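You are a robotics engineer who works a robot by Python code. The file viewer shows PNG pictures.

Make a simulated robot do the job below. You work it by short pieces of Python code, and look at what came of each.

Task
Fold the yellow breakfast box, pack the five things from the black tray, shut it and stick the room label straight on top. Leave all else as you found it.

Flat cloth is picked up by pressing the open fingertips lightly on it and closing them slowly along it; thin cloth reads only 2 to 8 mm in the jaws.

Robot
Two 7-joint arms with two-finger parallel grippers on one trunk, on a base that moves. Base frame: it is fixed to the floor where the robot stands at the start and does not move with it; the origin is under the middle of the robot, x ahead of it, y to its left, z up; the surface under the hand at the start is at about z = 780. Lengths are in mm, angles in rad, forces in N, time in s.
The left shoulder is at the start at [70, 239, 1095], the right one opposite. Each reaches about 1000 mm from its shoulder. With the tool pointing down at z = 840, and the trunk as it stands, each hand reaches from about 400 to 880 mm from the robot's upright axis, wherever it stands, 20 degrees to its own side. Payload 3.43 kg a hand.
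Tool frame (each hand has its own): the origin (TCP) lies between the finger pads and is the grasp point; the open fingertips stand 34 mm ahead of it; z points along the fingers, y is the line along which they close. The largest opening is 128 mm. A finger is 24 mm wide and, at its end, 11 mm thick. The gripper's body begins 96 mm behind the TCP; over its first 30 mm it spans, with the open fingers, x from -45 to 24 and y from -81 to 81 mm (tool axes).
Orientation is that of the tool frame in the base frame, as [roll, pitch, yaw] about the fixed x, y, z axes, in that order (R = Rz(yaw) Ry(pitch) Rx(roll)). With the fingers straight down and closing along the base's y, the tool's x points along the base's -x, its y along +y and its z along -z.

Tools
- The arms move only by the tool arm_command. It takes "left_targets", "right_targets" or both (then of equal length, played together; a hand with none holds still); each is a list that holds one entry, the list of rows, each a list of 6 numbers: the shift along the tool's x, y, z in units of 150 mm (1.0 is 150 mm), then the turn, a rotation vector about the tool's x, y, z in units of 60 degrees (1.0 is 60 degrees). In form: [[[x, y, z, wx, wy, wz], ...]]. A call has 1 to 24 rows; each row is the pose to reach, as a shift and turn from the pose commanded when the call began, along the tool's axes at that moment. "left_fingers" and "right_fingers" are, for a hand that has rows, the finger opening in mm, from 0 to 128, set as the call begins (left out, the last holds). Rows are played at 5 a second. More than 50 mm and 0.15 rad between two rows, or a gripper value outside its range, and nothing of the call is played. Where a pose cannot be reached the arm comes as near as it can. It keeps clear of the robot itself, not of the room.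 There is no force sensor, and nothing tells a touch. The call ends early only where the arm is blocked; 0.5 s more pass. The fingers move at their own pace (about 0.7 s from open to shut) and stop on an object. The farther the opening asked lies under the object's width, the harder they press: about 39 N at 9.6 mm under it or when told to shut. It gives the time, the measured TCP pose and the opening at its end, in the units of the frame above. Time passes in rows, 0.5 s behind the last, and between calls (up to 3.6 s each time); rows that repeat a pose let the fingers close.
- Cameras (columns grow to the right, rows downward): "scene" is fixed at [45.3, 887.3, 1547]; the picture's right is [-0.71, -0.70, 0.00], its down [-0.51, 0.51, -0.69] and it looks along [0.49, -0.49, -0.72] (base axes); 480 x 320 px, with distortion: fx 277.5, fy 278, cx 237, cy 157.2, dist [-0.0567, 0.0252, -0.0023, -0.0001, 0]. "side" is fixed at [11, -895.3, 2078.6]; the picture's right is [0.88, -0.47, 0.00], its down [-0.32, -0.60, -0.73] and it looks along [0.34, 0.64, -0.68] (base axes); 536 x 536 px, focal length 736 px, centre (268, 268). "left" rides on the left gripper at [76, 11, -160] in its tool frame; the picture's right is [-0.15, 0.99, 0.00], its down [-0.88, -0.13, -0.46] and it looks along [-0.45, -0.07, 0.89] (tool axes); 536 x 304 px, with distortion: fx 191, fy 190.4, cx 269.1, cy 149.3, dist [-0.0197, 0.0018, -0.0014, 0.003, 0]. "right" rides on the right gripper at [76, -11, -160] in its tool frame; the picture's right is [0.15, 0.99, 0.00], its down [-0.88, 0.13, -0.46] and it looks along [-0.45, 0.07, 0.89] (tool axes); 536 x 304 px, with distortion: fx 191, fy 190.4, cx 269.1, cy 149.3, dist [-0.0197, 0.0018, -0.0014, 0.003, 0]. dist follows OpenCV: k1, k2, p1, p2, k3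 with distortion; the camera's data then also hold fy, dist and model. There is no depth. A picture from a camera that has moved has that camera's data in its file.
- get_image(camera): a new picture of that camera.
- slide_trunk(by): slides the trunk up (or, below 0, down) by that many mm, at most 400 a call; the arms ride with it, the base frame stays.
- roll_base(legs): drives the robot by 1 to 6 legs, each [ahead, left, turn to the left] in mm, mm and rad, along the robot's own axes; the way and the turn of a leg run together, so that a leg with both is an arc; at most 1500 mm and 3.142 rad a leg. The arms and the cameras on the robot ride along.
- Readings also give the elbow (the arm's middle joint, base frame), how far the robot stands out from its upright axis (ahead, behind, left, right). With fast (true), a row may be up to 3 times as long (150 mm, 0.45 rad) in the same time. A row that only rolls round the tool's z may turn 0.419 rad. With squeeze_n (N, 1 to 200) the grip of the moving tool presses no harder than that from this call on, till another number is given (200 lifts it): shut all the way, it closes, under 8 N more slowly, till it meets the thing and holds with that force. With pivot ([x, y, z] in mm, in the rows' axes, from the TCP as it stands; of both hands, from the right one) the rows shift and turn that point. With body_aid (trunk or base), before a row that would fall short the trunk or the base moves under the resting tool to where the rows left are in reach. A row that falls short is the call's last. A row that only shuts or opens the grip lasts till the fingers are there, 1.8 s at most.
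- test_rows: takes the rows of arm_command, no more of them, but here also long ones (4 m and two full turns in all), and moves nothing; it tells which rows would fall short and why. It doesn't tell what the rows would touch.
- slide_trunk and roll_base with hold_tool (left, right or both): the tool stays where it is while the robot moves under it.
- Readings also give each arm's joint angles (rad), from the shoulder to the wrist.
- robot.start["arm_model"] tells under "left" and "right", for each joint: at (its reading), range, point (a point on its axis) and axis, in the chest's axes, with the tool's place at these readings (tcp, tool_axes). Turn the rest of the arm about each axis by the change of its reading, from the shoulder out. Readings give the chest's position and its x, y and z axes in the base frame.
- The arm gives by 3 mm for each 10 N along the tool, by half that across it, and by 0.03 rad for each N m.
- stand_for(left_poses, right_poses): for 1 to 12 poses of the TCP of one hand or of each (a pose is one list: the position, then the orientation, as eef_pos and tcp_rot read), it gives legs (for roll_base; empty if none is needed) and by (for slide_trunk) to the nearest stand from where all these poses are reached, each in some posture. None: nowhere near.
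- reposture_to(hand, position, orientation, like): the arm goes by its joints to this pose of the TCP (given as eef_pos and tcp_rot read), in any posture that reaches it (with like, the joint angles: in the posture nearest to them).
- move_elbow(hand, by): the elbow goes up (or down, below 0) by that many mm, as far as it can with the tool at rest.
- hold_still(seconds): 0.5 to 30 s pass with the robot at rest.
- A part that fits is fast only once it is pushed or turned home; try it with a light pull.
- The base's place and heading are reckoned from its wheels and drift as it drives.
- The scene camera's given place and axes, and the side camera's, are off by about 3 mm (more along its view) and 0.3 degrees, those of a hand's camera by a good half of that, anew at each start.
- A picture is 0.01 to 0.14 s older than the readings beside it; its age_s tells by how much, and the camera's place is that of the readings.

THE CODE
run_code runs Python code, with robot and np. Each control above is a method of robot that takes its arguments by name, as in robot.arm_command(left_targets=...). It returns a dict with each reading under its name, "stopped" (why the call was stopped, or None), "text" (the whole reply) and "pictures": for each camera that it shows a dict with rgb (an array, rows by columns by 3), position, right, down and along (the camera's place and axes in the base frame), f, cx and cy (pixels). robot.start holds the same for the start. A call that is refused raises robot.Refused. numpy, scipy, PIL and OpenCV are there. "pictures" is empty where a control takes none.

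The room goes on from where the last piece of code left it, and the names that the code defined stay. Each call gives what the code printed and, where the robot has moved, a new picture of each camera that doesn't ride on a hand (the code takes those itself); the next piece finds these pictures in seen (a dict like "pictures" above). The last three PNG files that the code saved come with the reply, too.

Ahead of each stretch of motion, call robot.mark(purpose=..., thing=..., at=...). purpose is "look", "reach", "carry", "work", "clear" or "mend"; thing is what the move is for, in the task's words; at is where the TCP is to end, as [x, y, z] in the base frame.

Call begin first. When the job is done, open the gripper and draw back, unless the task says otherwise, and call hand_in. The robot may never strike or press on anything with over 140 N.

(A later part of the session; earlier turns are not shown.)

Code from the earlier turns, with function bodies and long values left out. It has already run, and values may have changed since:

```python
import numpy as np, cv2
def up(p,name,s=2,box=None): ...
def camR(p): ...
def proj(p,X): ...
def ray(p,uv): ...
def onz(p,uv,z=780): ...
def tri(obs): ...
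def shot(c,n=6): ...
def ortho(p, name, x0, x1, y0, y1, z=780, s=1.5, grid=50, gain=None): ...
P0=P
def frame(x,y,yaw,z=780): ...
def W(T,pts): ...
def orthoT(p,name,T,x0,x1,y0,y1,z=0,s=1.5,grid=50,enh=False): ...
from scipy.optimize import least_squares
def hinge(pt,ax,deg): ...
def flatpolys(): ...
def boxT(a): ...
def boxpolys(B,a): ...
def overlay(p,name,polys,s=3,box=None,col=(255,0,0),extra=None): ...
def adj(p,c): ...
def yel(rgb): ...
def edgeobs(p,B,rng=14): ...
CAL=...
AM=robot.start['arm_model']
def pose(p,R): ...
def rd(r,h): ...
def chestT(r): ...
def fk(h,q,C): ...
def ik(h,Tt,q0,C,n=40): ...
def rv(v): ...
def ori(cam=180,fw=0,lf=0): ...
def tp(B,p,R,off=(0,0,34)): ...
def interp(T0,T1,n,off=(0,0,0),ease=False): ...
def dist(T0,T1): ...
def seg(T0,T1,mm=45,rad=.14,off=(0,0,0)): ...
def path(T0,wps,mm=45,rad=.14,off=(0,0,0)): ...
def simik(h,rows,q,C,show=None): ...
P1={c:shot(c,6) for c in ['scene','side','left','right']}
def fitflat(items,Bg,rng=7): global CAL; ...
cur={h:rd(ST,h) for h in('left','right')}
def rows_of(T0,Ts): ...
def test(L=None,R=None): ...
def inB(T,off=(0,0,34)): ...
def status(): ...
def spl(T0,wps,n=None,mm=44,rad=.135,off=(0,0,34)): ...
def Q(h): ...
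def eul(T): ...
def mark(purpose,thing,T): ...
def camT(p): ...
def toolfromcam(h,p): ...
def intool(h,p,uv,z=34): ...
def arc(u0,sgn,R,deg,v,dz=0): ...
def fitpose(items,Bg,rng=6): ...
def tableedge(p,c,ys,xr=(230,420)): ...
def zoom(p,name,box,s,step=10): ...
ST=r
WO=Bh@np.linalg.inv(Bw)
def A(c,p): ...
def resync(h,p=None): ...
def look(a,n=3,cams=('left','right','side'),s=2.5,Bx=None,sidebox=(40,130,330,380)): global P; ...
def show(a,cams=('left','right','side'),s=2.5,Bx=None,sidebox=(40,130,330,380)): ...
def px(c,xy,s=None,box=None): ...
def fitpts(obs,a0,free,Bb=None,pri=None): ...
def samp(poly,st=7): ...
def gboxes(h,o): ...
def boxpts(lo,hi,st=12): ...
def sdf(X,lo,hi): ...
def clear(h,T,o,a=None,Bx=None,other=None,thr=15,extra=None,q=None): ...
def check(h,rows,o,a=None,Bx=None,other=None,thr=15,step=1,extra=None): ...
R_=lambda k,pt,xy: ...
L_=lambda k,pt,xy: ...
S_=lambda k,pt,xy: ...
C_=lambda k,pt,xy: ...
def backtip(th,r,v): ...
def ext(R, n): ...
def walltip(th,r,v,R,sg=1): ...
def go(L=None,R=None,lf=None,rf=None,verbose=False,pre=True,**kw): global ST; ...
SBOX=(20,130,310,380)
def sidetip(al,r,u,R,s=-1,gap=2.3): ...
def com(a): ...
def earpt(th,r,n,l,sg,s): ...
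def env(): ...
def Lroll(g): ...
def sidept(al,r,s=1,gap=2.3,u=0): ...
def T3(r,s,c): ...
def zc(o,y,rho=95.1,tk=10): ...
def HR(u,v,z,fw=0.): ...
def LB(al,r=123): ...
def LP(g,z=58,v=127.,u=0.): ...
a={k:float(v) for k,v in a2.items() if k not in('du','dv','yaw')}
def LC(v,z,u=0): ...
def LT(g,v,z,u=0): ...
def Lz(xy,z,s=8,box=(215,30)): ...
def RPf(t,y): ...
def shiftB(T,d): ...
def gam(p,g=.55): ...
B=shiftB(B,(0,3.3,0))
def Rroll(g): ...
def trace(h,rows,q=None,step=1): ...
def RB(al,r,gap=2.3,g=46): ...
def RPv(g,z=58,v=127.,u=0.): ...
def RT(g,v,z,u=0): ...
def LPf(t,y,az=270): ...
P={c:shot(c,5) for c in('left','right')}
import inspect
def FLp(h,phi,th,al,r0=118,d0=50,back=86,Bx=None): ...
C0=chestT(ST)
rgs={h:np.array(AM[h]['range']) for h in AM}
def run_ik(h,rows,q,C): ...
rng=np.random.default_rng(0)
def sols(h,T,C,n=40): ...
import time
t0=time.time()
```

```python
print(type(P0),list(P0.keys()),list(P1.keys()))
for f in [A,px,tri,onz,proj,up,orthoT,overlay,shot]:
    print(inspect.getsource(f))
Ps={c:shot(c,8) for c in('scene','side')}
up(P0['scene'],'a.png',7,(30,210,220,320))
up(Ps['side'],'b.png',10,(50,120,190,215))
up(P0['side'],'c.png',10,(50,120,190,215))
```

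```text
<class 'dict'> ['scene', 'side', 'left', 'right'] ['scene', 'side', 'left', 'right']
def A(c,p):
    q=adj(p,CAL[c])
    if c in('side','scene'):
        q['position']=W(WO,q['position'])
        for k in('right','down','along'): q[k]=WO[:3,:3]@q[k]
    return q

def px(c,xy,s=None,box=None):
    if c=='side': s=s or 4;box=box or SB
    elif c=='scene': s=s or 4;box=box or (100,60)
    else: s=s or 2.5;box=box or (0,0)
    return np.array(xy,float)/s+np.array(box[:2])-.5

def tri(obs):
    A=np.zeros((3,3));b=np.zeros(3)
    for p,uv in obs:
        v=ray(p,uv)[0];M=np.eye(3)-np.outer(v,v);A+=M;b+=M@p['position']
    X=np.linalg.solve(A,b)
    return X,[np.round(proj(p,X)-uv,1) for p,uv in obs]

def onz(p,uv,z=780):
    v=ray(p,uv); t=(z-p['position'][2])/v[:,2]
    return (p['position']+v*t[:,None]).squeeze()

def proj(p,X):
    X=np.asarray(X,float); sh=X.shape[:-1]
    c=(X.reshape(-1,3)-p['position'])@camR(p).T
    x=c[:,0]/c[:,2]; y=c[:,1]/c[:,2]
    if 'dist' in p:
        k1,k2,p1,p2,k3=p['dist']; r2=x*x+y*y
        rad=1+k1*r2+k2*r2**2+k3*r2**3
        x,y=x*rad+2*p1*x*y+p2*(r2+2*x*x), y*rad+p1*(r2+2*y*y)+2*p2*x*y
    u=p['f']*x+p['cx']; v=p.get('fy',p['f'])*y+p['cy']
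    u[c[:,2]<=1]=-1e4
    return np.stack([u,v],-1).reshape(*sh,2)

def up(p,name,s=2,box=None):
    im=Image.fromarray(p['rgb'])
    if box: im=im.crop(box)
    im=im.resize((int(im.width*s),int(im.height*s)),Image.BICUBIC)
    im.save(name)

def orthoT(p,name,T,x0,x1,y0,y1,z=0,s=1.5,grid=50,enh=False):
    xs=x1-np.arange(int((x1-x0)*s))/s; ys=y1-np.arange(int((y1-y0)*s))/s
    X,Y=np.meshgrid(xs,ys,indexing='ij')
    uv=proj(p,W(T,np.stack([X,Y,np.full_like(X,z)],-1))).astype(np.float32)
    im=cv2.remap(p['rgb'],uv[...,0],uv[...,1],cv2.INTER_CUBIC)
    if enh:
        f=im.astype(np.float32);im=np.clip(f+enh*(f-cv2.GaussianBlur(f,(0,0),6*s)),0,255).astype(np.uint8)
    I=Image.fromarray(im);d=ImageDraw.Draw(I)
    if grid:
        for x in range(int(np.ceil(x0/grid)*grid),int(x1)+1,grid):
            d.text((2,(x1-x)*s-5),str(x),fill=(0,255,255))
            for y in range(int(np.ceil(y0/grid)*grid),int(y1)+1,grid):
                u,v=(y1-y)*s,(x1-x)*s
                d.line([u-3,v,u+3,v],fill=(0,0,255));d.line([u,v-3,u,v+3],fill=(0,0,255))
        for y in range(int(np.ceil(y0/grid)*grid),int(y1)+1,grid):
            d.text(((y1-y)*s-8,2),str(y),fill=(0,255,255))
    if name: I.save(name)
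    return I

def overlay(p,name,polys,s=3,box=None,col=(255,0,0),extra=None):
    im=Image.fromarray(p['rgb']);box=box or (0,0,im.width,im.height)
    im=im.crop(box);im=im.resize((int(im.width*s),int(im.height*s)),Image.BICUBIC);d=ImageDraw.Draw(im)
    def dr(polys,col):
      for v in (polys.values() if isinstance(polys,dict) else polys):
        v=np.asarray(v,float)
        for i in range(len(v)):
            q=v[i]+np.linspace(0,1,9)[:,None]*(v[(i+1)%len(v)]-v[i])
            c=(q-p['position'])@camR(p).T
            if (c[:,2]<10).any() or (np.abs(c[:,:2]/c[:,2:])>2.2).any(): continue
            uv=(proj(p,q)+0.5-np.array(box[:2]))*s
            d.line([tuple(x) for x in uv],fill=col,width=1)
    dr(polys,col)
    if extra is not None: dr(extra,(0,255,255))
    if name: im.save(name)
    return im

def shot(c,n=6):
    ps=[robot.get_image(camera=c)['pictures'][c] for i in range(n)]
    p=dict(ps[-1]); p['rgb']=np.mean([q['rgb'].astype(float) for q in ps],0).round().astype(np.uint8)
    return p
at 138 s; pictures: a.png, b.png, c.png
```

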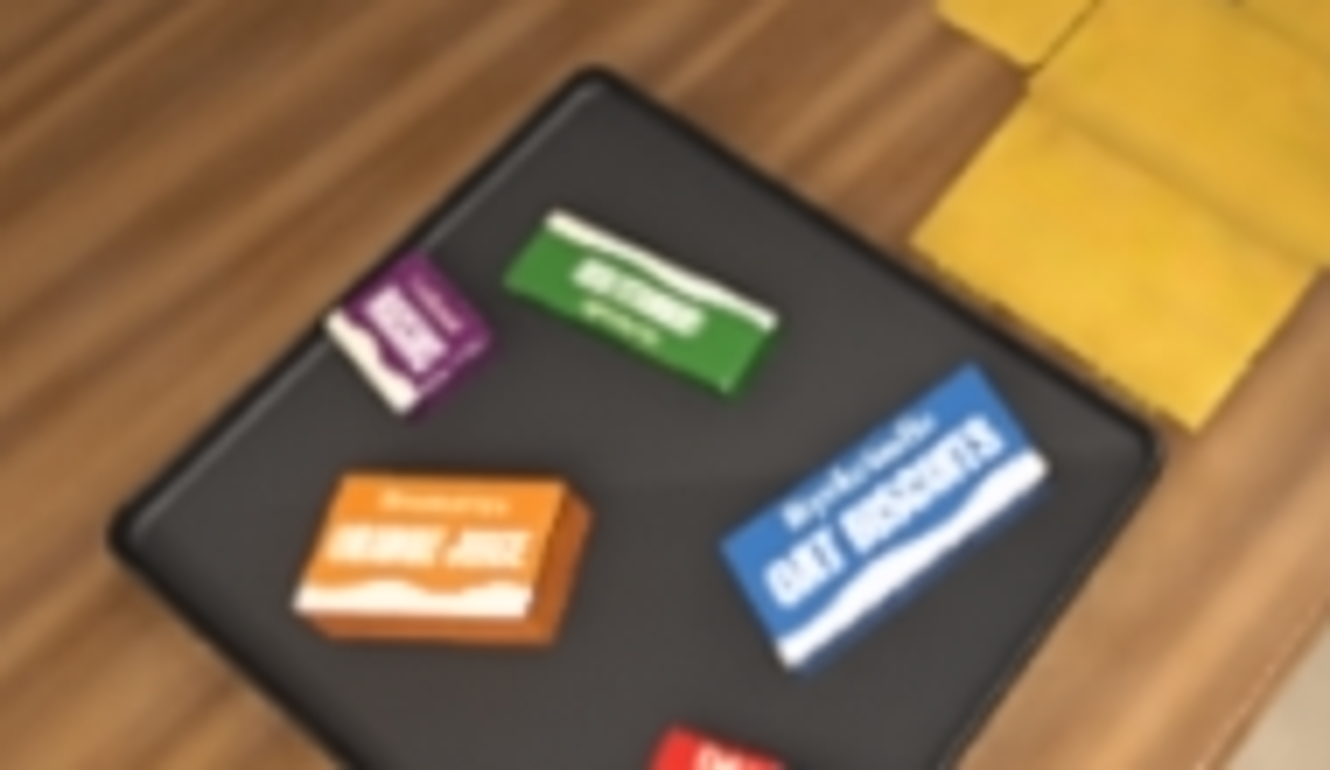

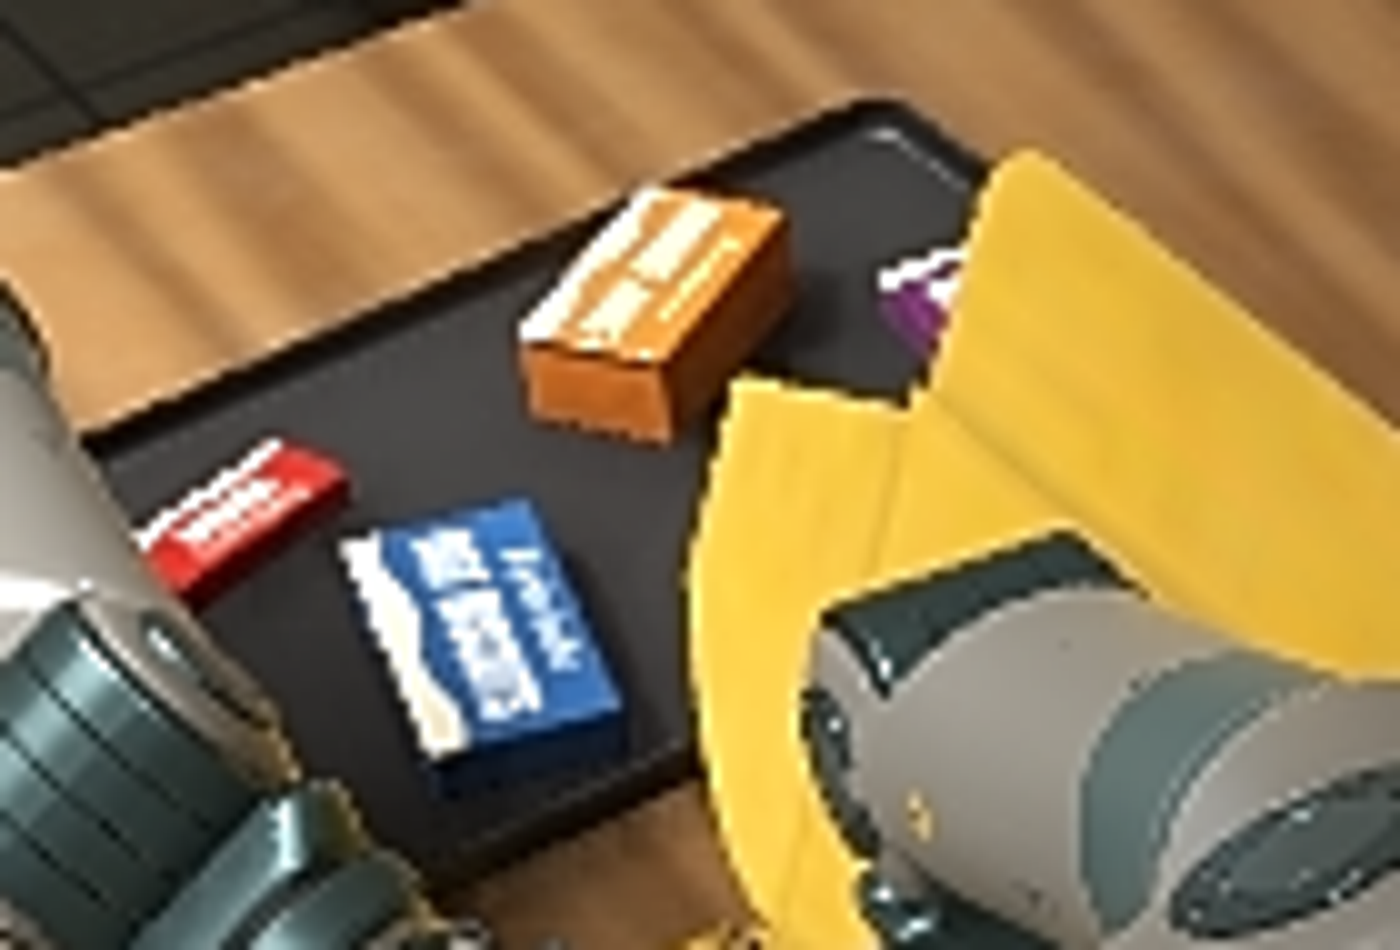

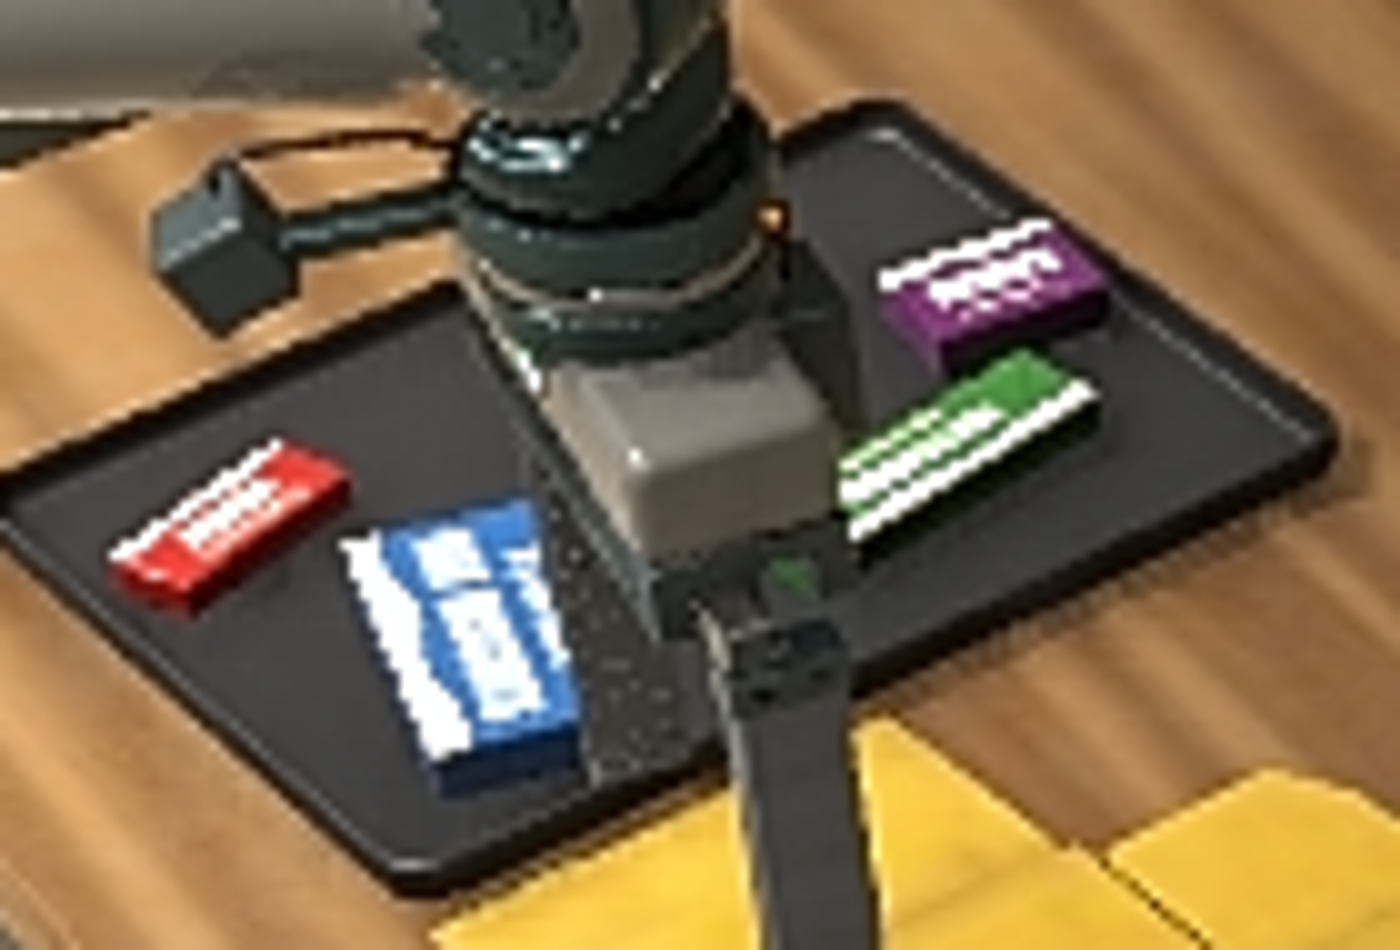

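```python
cs={c:adj(P0[c],CAL[c]) for c in('scene','side')}
SC=lambda x,y:('scene',px('scene',(x,y),7,(30,210)));SD=lambda x,y:('side',px('side',(x,y),10,(50,120)))
CN={'TL':(-1,1,1),'TR':(1,1,1),'BR':(1,-1,1),'BL':(-1,-1,1),'TLb':(-1,1,0),'TRb':(1,1,0),'BRb':(1,-1,0),'BLb':(-1,-1,0)}
OBS={'oat':[('TL',SC(718,545)),('TR',SC(972,362)),('BR',SC(1052,466)),('BL',SC(790,672)),('TL',SD(526,497)),('TR',SD(622,712)),('BR',SD(432,763)),('BL',SD(336,540)),('BRb',SD(440,798)),('TRb',SD(626,750))],
'juice':[('TL',SC(346,474)),('TR',SC(566,478)),('BR',SC(528,617)),('BL',SC(290,608)),('TRb',SC(597,517)),('BRb',SC(552,646)),('BLb',SC(332,640)),('TL',SD(786,209)),('TR',SD(662,364)),('BR',SD(518,338)),('BL',SD(646,183)),('TRb',SD(670,445)),('BRb',SD(528,415))],
'granola':[('BL',SC(781,321)),('BR',SC(556,207)),('TR',SC(503,277)),('TL',SC(730,392)),('BR',SD(1100,392)),('TR',SD(1025,344))],
'raisins':[('BL',SC(324,317)),('BR',SC(402,417)),('TR',SC(484,336)),('TL',SC(412,250)),('BR',SD(877,273)),('BL',SD(1040,217)),('TL',SD(1108,280)),('TR',SD(935,337)),('TRb',SD(940,378)),('TLb',SD(1110,320))],
'red':[('BL',SD(275,436)),('TL',SD(352,470)),('TR',SD(180,592)),('BR',SD(105,553)),('TRb',SD(185,617)),('TLb',SD(354,497)),('TL',SC(675,724))]}
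names=list(OBS)
def corner(x,k,zf): c=CN[k];return W(frame(x[0],x[1],x[2],zf),[c[0]*x[3]/2,c[1]*x[4]/2,c[2]*x[5]])
x0=[]
for n in names:
    pts={k:onz(cs[o[0]],o[1],800) for k,o in OBS[n]};d=pts['TR']-pts['TL'];c=(pts['TL']+pts['BR'])/2
    x0+=[c[0],c[1],np.arctan2(d[1],d[0]),np.linalg.norm(d),40,20]
def res(x): return np.concatenate([proj(cs[o[0]],corner(x[6*i:6*i+6],k,x[-1]))-o[1] for i,n in enumerate(names) for k,o in OBS[n]])
sol=least_squares(res,x0+[783],loss='soft_l1');print('zf',sol.x[-1],'rms',sol.fun.std(),np.abs(sol.fun).max())
IT={n:sol.x[6*i:6*i+6].copy() for i,n in enumerate(names)};ZF=sol.x[-1]
def itT(n): return WO@frame(*IT[n][:3],ZF)
for n in names:
    T=np.linalg.inv(B)@itT(n);print(n,IT[n].round(2),'inB',T[:3,3].round(1),np.degrees(np.arctan2(T[1,0],T[0,0])).round(1))
def itpolys(n,T=None):
    T=itT(n) if T is None else T;x=IT[n]
    return [W(T,[[sx*x[3]/2,sy*x[4]/2,z] for sx,sy in((-1,1),(1,1),(1,-1),(-1,-1))]) for z in(0,x[5])]
pl=sum([itpolys(n) for n in names],[])
overlay(A('scene',P0['scene']),'a.png',pl,7,(30,210,220,320));overlay(A('side',P0['side']),'b.png',pl,10,(50,120,190,215))
print(WO.round(4),B.round(3))
```

```text
zf 786.7855065238238 rms 0.29147840920392415 0.7843129878189927
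oat [382.1  849.37  -1.65 111.42  55.59  15.26] inB [131.3 361.3   4.5] -105.6
juice [481.27 976.75  -2.38  85.4   48.12  30.  ] inB [253.4 466.9   4.5] -147.4
granola [524.71 873.09   0.36 117.08  33.26  13.26] inB [275.8 356.7   4.5] 9.4
raisins [577.97 948.01  -3.05  57.98  39.97  14.97] inB [342.7 419.8   4.5] 174.0
red [335.66 943.6   -2.65  70.54  31.03  10.67] inB [104.1 462.7   4.5] -163.2
[[ 1.     0.004  0.    -3.322]
 [-0.004  1.     0.     2.989]
 [ 0.     0.     1.     0.   ]
 [ 0.     0.     0.     1.   ]] [[  0.982  -0.19    0.    322.476]
 [  0.19    0.982   0.    470.972]
 [  0.      0.      1.    782.3  ]
 [  0.      0.      0.      1.   ]]
at 138 s; pictures: a.png, b.png
```

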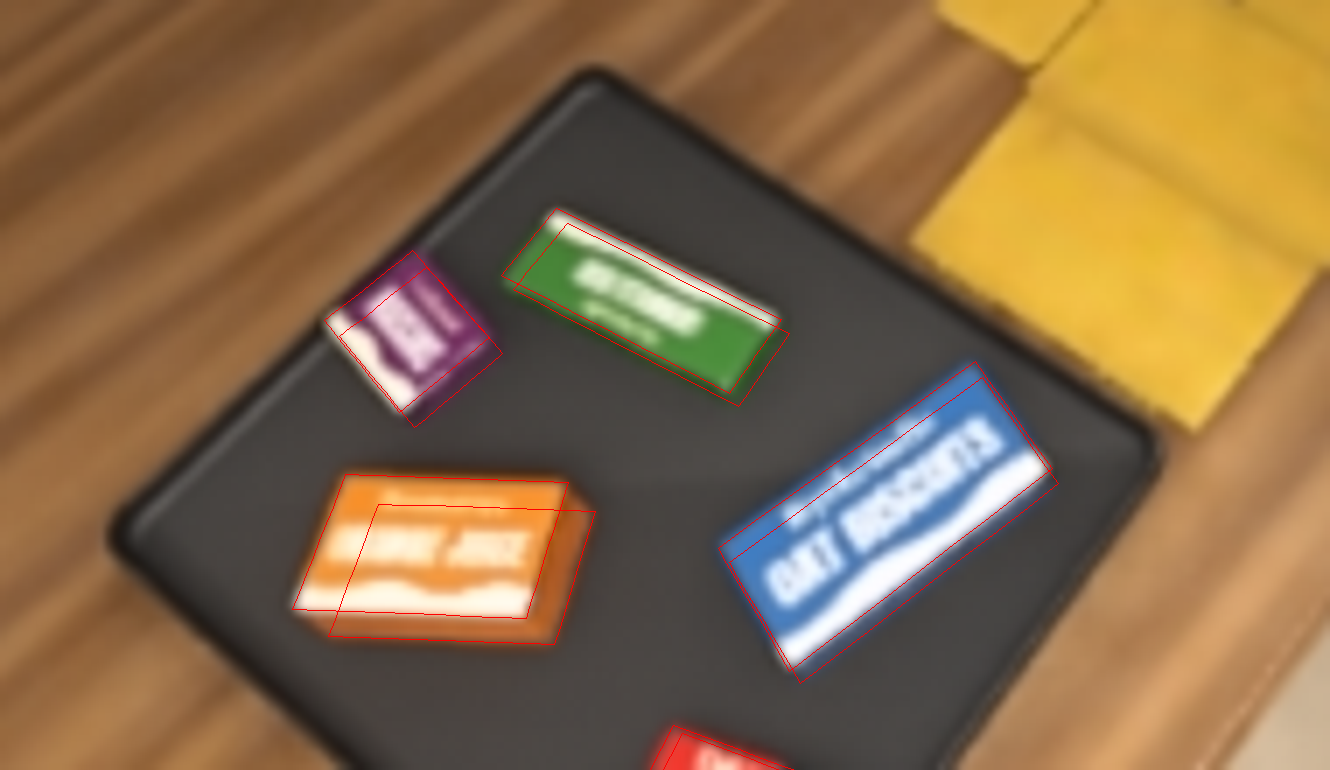

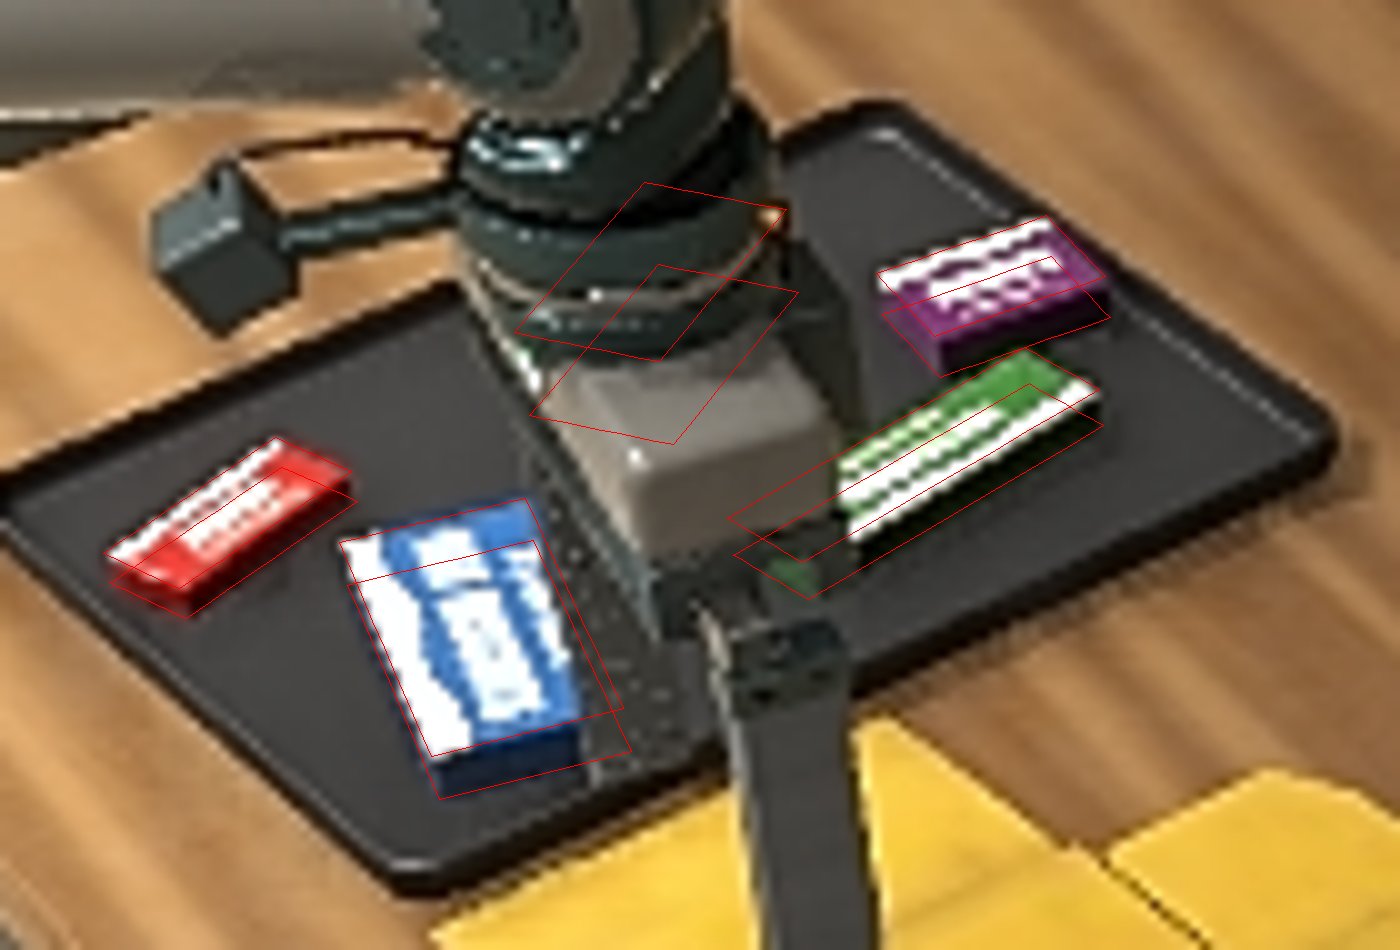

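```python
def azT(n,lo=140):
    T=np.linalg.inv(B)@itT(n);az=np.degrees(np.arctan2(T[1,0],T[0,0]));return (az-lo)%180+lo
def pickT(n,dz,lean=0):
    T=np.linalg.inv(B)@itT(n);return tp(B,T[:3,3]+[0,0,dz],ori(azT(n),lean,0))
for n in names:
    print(n,round(azT(n)));
    t=robot.test_rows(left_targets=[rows_of(cur['left'],[tp(B,(60,200,160),ori(200)),pickT(n,60),pickT(n,2)])])['text'];print(t[:300])
    q,w,mm,pt=run_ik('left',spl(cur['left'],[tp(B,(60,200,160),ori(200)),pickT(n,60),pickT(n,2)]),Q('left'),C0);print(q[-1].round(2),round(w,1),round(mm,2))
T0=cur['left']
Lw=spl(T0,[shiftB(T0,(0,6,32)),tp(B,(5,20,165),ori(195,0,35)),tp(B,(60,230,140),ori(230,0,10)),pickT('oat',62)])
print(len(Lw));trace('left',Lw,step=3)
nR=9;TR0=cur['right']
Rw=[TR0]*2+[shiftB(TR0,(120*s,-20*s,2.5*min(1,6*s))) for s in (1-np.cos(np.linspace(0,np.pi,nR+1)[1:]))/2]
check('left',Lw,80,a,other=(Rw,10),thr=20,step=1)
test(Lw,Rw+[Rw[-1]]*(len(Lw)-len(Rw)))
```

```text
oat 254
every row is in reach
[ 1.65  0.99 -1.79  1.66  1.6  -1.42  1.98] 0.0 0.14
juice 213
every row is in reach
[ 1.57  0.78 -1.69  0.91  1.65 -1.47  0.71] 0.0 0.12
granola 189
every row is in reach
[ 1.57  0.65 -1.68  0.98  1.63 -1.47  0.51] 0.0 0.11
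raisins 174
left hand would fall short: row 2, 3 (row 2: the arm is stretched; short by 19.0 mm and 0.017 rad; no clear posture reaches the last pose from here; it does with the base 100.0 mm ahead and 0.0 to the left; it does with the tool turned by [0.401, -0.332, 0.0] rad about the base axes; with body_aid t
[ 1.52  0.3  -1.66  0.03  1.67 -1.52 -0.35] 21.4 0.0
red 197
every row is in reach
[ 1.62  1.16 -1.74  1.62  1.59 -1.45  0.77] 0.0 0.15
15
0 [  -8. -124.  124.] [ 1.35  0.6  -1.44  2.37  0.87 -0.89  1.91] e0 [-48. 420. 236.]
3 [ -1. -34. 160.] [ 1.6   0.75 -1.44  2.25  1.59 -0.97  1.73] e0 [-75. 473. 327.]
6 [ 14.  75. 163.] [ 1.7   0.88 -1.47  2.14  1.86 -1.21  1.71] e0 [-115.  515.  355.]
9 [ 45. 188. 148.] [ 1.78  0.96 -1.56  2.02  1.86 -1.43  1.84] e0 [-143.  539.  368.]
12 [ 92. 298. 111.] [ 1.77  1.   -1.66  1.84  1.75 -1.55  1.94] e0 [-157.  551.  361.]
14 [131. 361.  66.] [ 1.72  0.99 -1.73  1.66  1.65 -1.53  1.98] e0 [-151.  548.  346.]
0 [  -8. -124.  124.] F-/o_cam:8 body/o_wrist:11 f+/iR:18 f+/bR:19 body/o_flange:19 f+/o_F+:20 f-/o_body:22 body/o_body:22
1 [  -7. -103.  140.] F-/o_cam:4 body/o_wrist:10 f-/o_body:15 F-/o_flange:15 f-/o_cam:17 F-/o_body:22 F-/o_wrist:24 F+/o_body:25
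2 [ -4. -71. 152.] F-/o_flange:4 f-/o_body:12 f-/o_flange:16 F-/o_body:16 F-/o_cam:18 f-/o_cam:21 F-/o_wrist:22 f+/o_body:30
3 [ -1. -34. 160.] f-/o_body:14 F-/o_body:16 F-/o_flange:26 f-/o_flange:28
4 [  3.   4. 165.] f-/o_body:22 F-/o_body:29
5 [  8.  39. 165.] 
6 [ 14.  75. 163.] 
7 [ 23. 112. 159.] 
8 [ 34. 150. 154.] 
9 [ 45. 188. 148.] 
10 [ 58. 224. 141.] 
11 [ 73. 262. 130.] 
12 [ 92. 298. 111.] 
13 [111. 330.  89.] 
14 [131. 361.  66.] 
every row is in reach
at 138 s; pictures: scene, side
```

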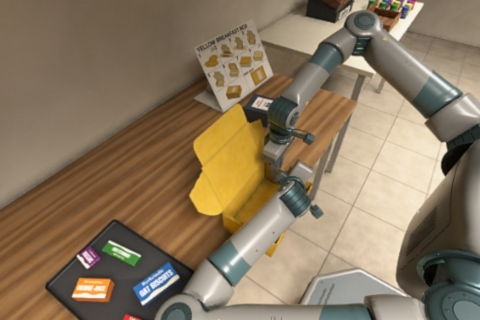

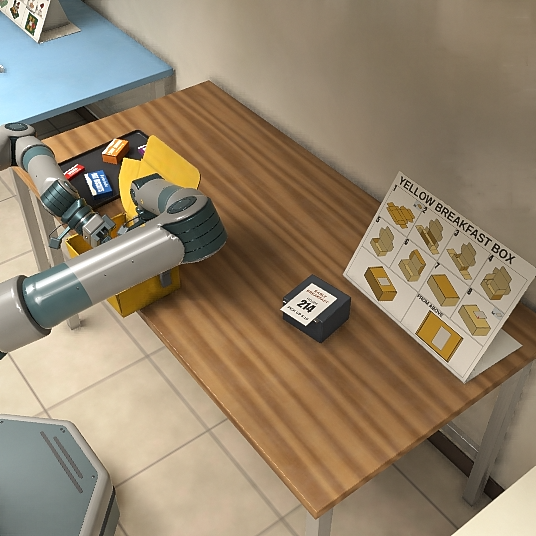

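```python
Lw=spl(T0,[shiftB(T0,(-2,22,22)),tp(B,(-12,-10,122),ori(190,5,45)),tp(B,(25,150,135),ori(215,0,20)),tp(B,(85,290,112),ori(240,0,5)),pickT('oat',78)])
print(len(Lw))
nR=10
Rw=[TR0]*2+[shiftB(TR0,(120*s,-20*s,2.5*min(1,6*s))) for s in (1-np.cos(np.linspace(0,np.pi,nR+1)[1:]))/2]
check('left',Lw,0,a,other=(Rw,10),thr=20,step=1)
# box moving with the right hand
for i in range(len(Lw)):
    d=inB(Rw[min(i,len(Rw)-1)])-inB(TR0);print(i,d.round(),clear('left',Lw[i],0,a,B@frame(d[0],d[1],0,0),thr=25)[:3])
print(robot.test_rows(left_targets=[rows_of(cur['left'],[tp(B,(60,200,160),ori(200)),pickT('raisins',70,15),pickT('raisins',4,15)])])['text'])
print(run_ik('left',spl(cur['left'],[tp(B,(60,200,160),ori(200)),pickT('raisins',70,15),pickT('raisins',4,15)]),Q('left'),C0)[0][-1].round(2))
```

```text
15
0 [ -10. -104.  111.] body/o_wrist:25 f+/o_F+:27 f-/o_F+:29 body/o_body:30 F-/o_body:31 body/o_flange:33 F+/o_body:34 f-/o_body:34
1 [-11. -72. 117.] F-/o_body:25 f-/o_body:27 F+/o_body:28 f+/o_body:32 f-/o_F+:37
2 [-12. -39. 120.] F-/o_body:27 f-/o_body:30 f+/o_body:38 F+/o_body:38
3 [-12.  -7. 122.] 
4 [ -9.  25. 126.] 
5 [ -3.  56. 129.] 
6 [  5.  87. 132.] 
7 [ 15. 119. 134.] 
8 [ 25. 152. 135.] 
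9 [ 37. 186. 133.] 
10 [ 52. 222. 127.] 
11 [ 69. 258. 120.] 
12 [ 87. 294. 111.] 
13 [108. 329.  98.] 
14 [131. 361.  82.] 
0 [0. 0. 0.] []
1 [0. 0. 0.] []
2 [ 3. -0.  0.] []
3 [11. -2.  1.] []
4 [25. -4.  2.] []
5 [41. -7.  2.] []
6 [ 60. -10.   2.] []
7 [ 79. -13.   2.] []
8 [ 95. -16.   2.] []
9 [109. -18.   2.] []
10 [117. -20.   2.] []
11 [120. -20.   2.] []
12 [120. -20.   2.] []
13 [120. -20.   2.] []
14 [120. -20.   2.] []
every row is in reach
[ 1.53  0.7  -1.63  0.88  1.55 -1.23  0.11]
at 138 s; pictures: scene, side
```

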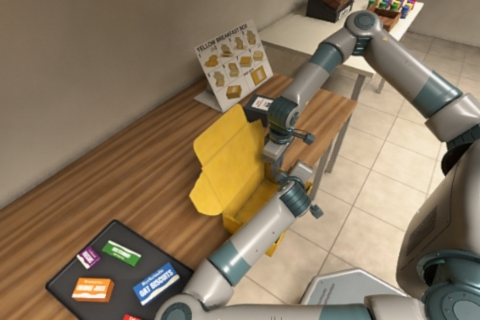

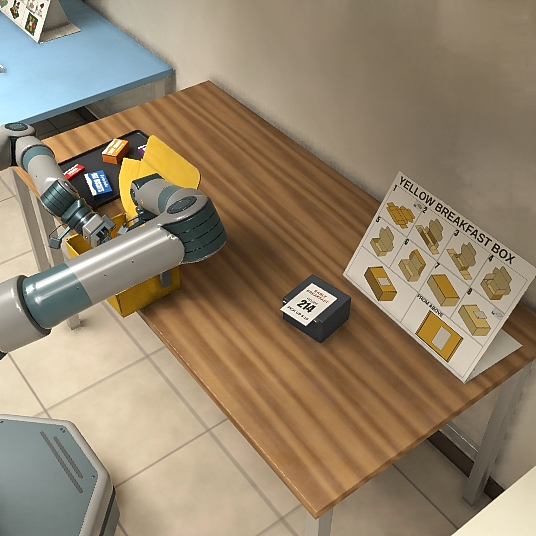

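```python
L1=shiftB(T0,(0,3,13))
Lw=[L1]+spl(L1,[shiftB(T0,(-2,28,25)),tp(B,(-12,-10,122),ori(190,5,45)),tp(B,(25,150,135),ori(215,0,20)),tp(B,(85,290,112),ori(240,0,5)),pickT('oat',78)])
Rw=[TR0]*3+[shiftB(TR0,(120*s,-20*s,2.5*min(1,6*s))) for s in (1-np.cos(np.linspace(0,np.pi,nR+1)[1:]))/2]
mark('carry','breakfast box, back onto the table',Rw[-1])
r=go(Lw,Rw)
Bold=B.copy();B=B@frame(120,-20,0,0)
look(a,3,('left','right','side'),sidebox=SBOX)
```

```text
t 142.7 left tip [128.7 365.   81.3] err [-2.6  3.7 -1.2] rot [ 0.005 -0.004 -0.001] op 0.0 [ 1.77  1.   -1.74  1.69  1.67 -1.56  1.99]
t 142.7 right tip [ 163.2 -142.5   39.2] err [0.2 2.5 1.9] rot [0.012 0.003 0.008] op 9.9 [ 1.86  0.36 -2.02  1.54 -1.3   1.28 -2.1 ]
at 143 s; pictures: scene, side, a.png, b.png, c.png
```

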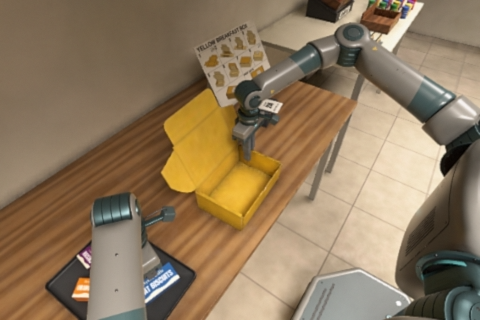

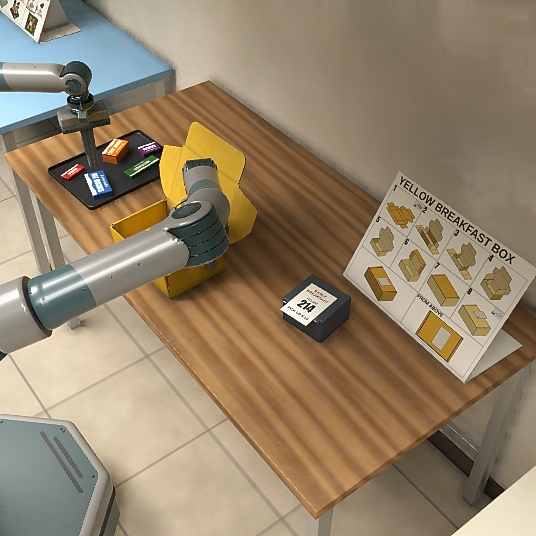

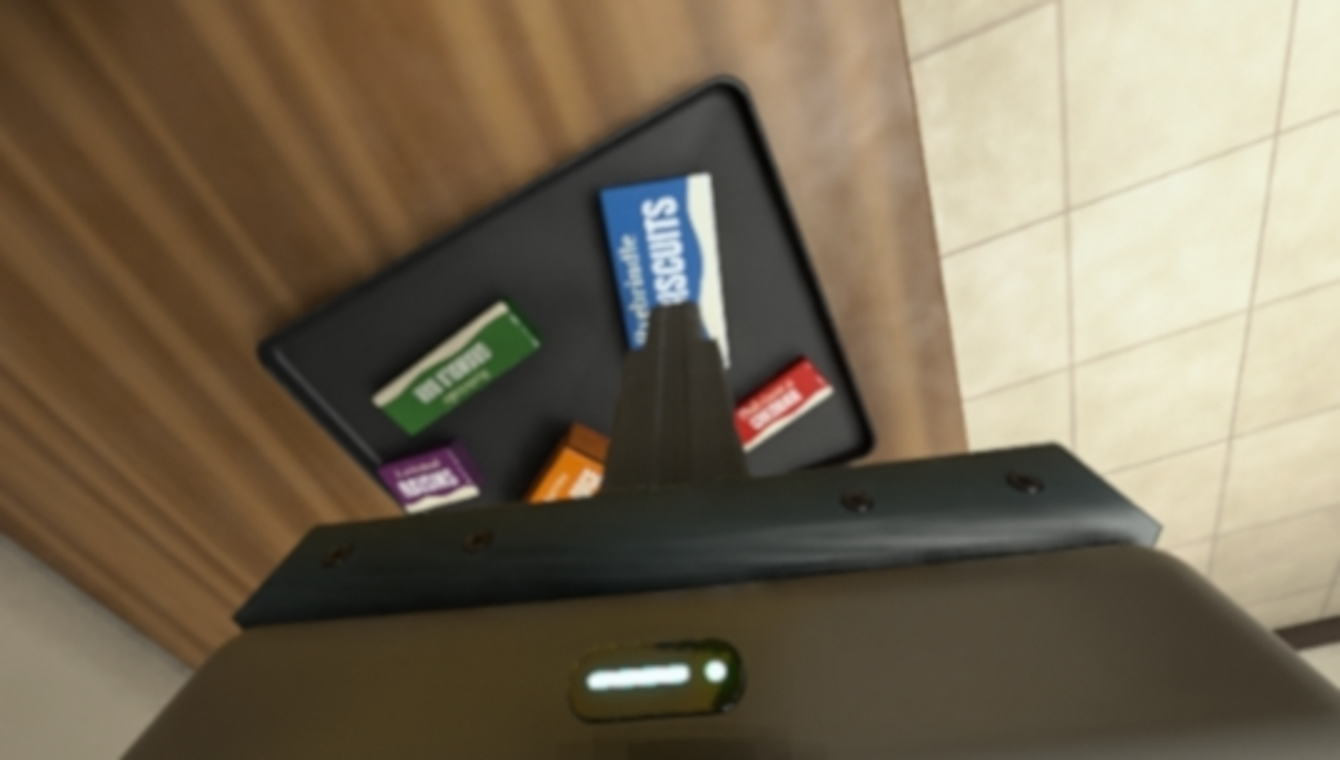

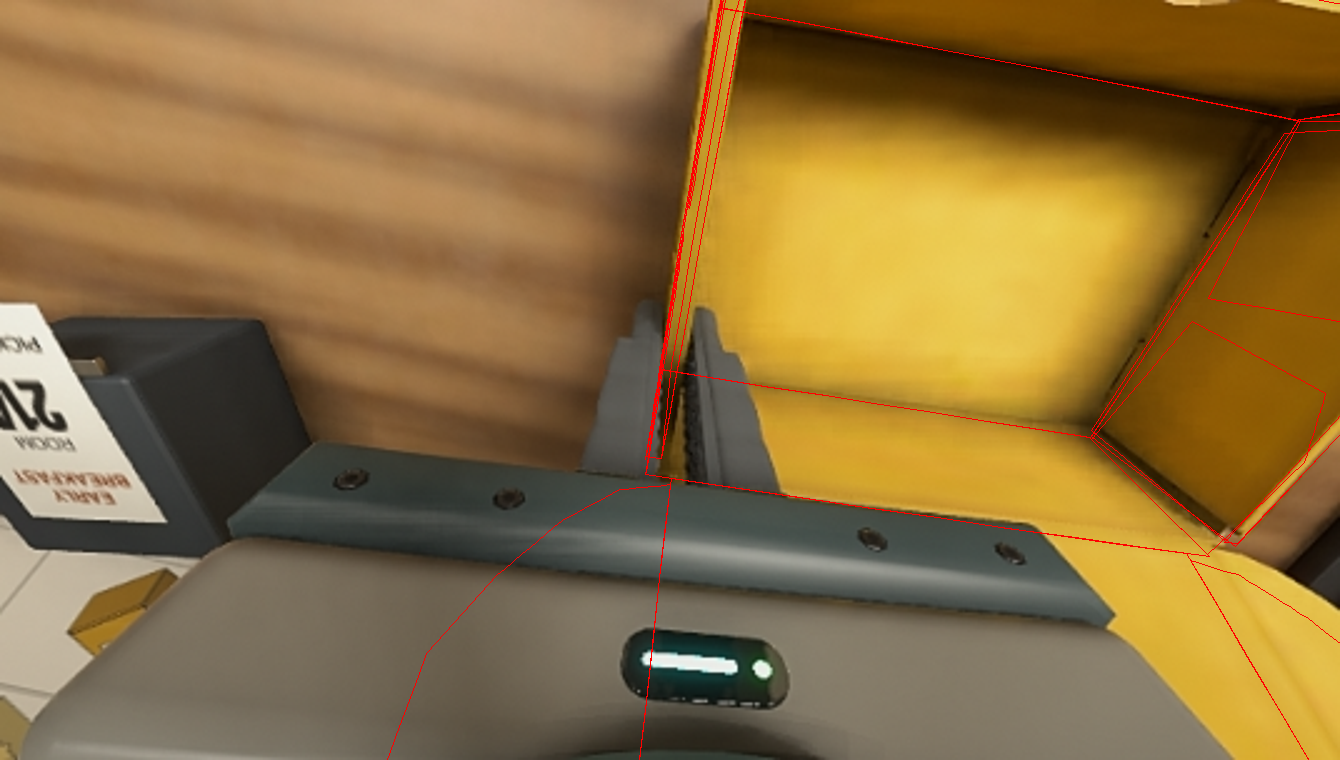

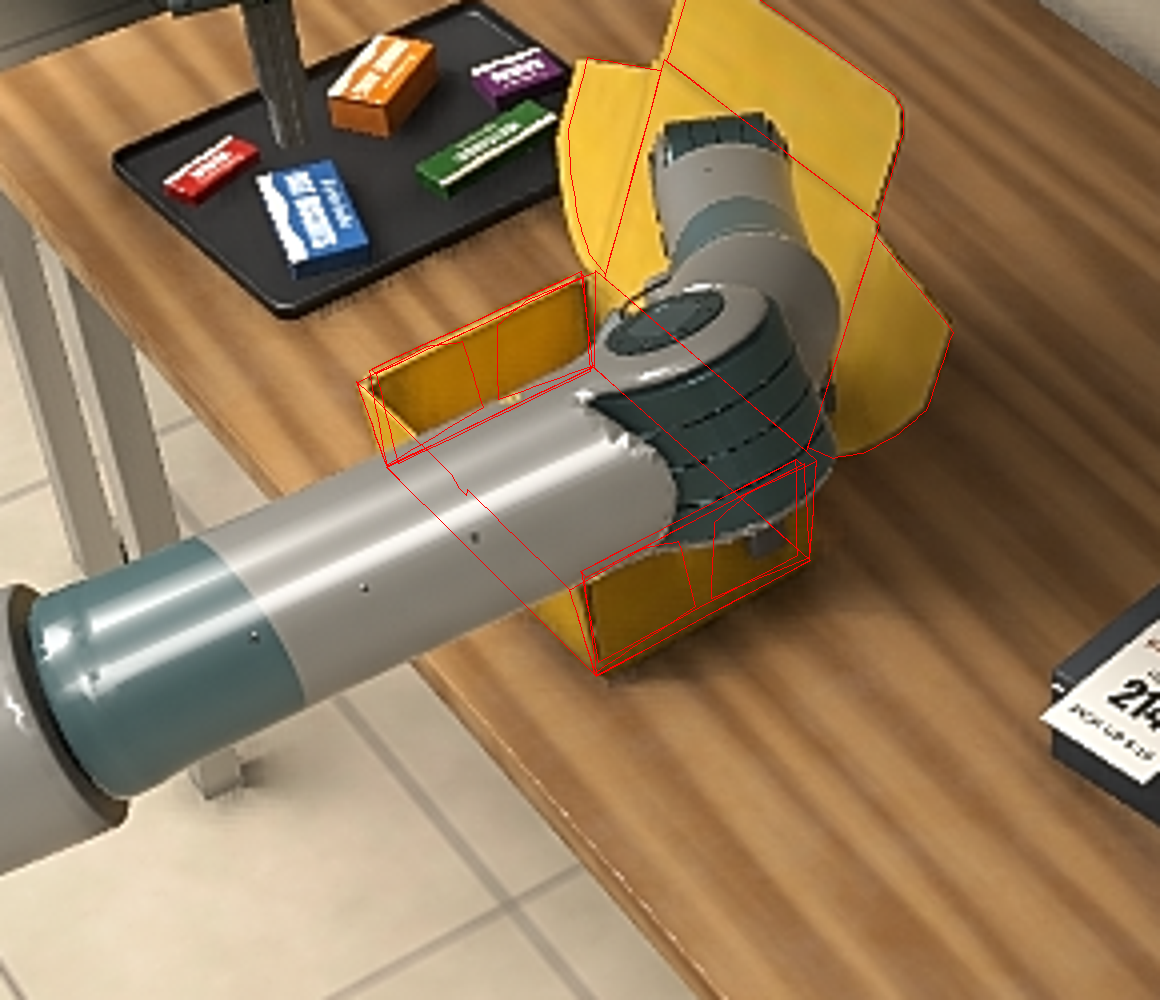

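```python
PL_hover=P['left']
mark('clear','breakfast box right wall',cur['right'])
r=go(R=[shiftB(cur['right'],(0,0,0))],rf=36)
look(a,3,('right','scene'),sidebox=SBOX)
pl=sum([itpolys(n) for n in names],[])
overlay(A('left',PL_hover),'c.png',pl,5,(90,20,370,220))
```

```text
t 143.8 left tip [  9.1 385.1  81.8] err [-2.2  3.9 -0.7] rot [ 0.003 -0.004 -0.001] op 0.0 [ 1.78  1.   -1.74  1.69  1.67 -1.56  1.99]
t 143.8 right tip [  43.4 -123.9   38.8] err [0.4 1.1 1.5] rot [-0.008  0.004 -0.002] op 36.1 [ 1.86  0.35 -2.03  1.54 -1.3   1.29 -2.08]
at 144 s; pictures: scene, side, a.png, b.png, c.png
```

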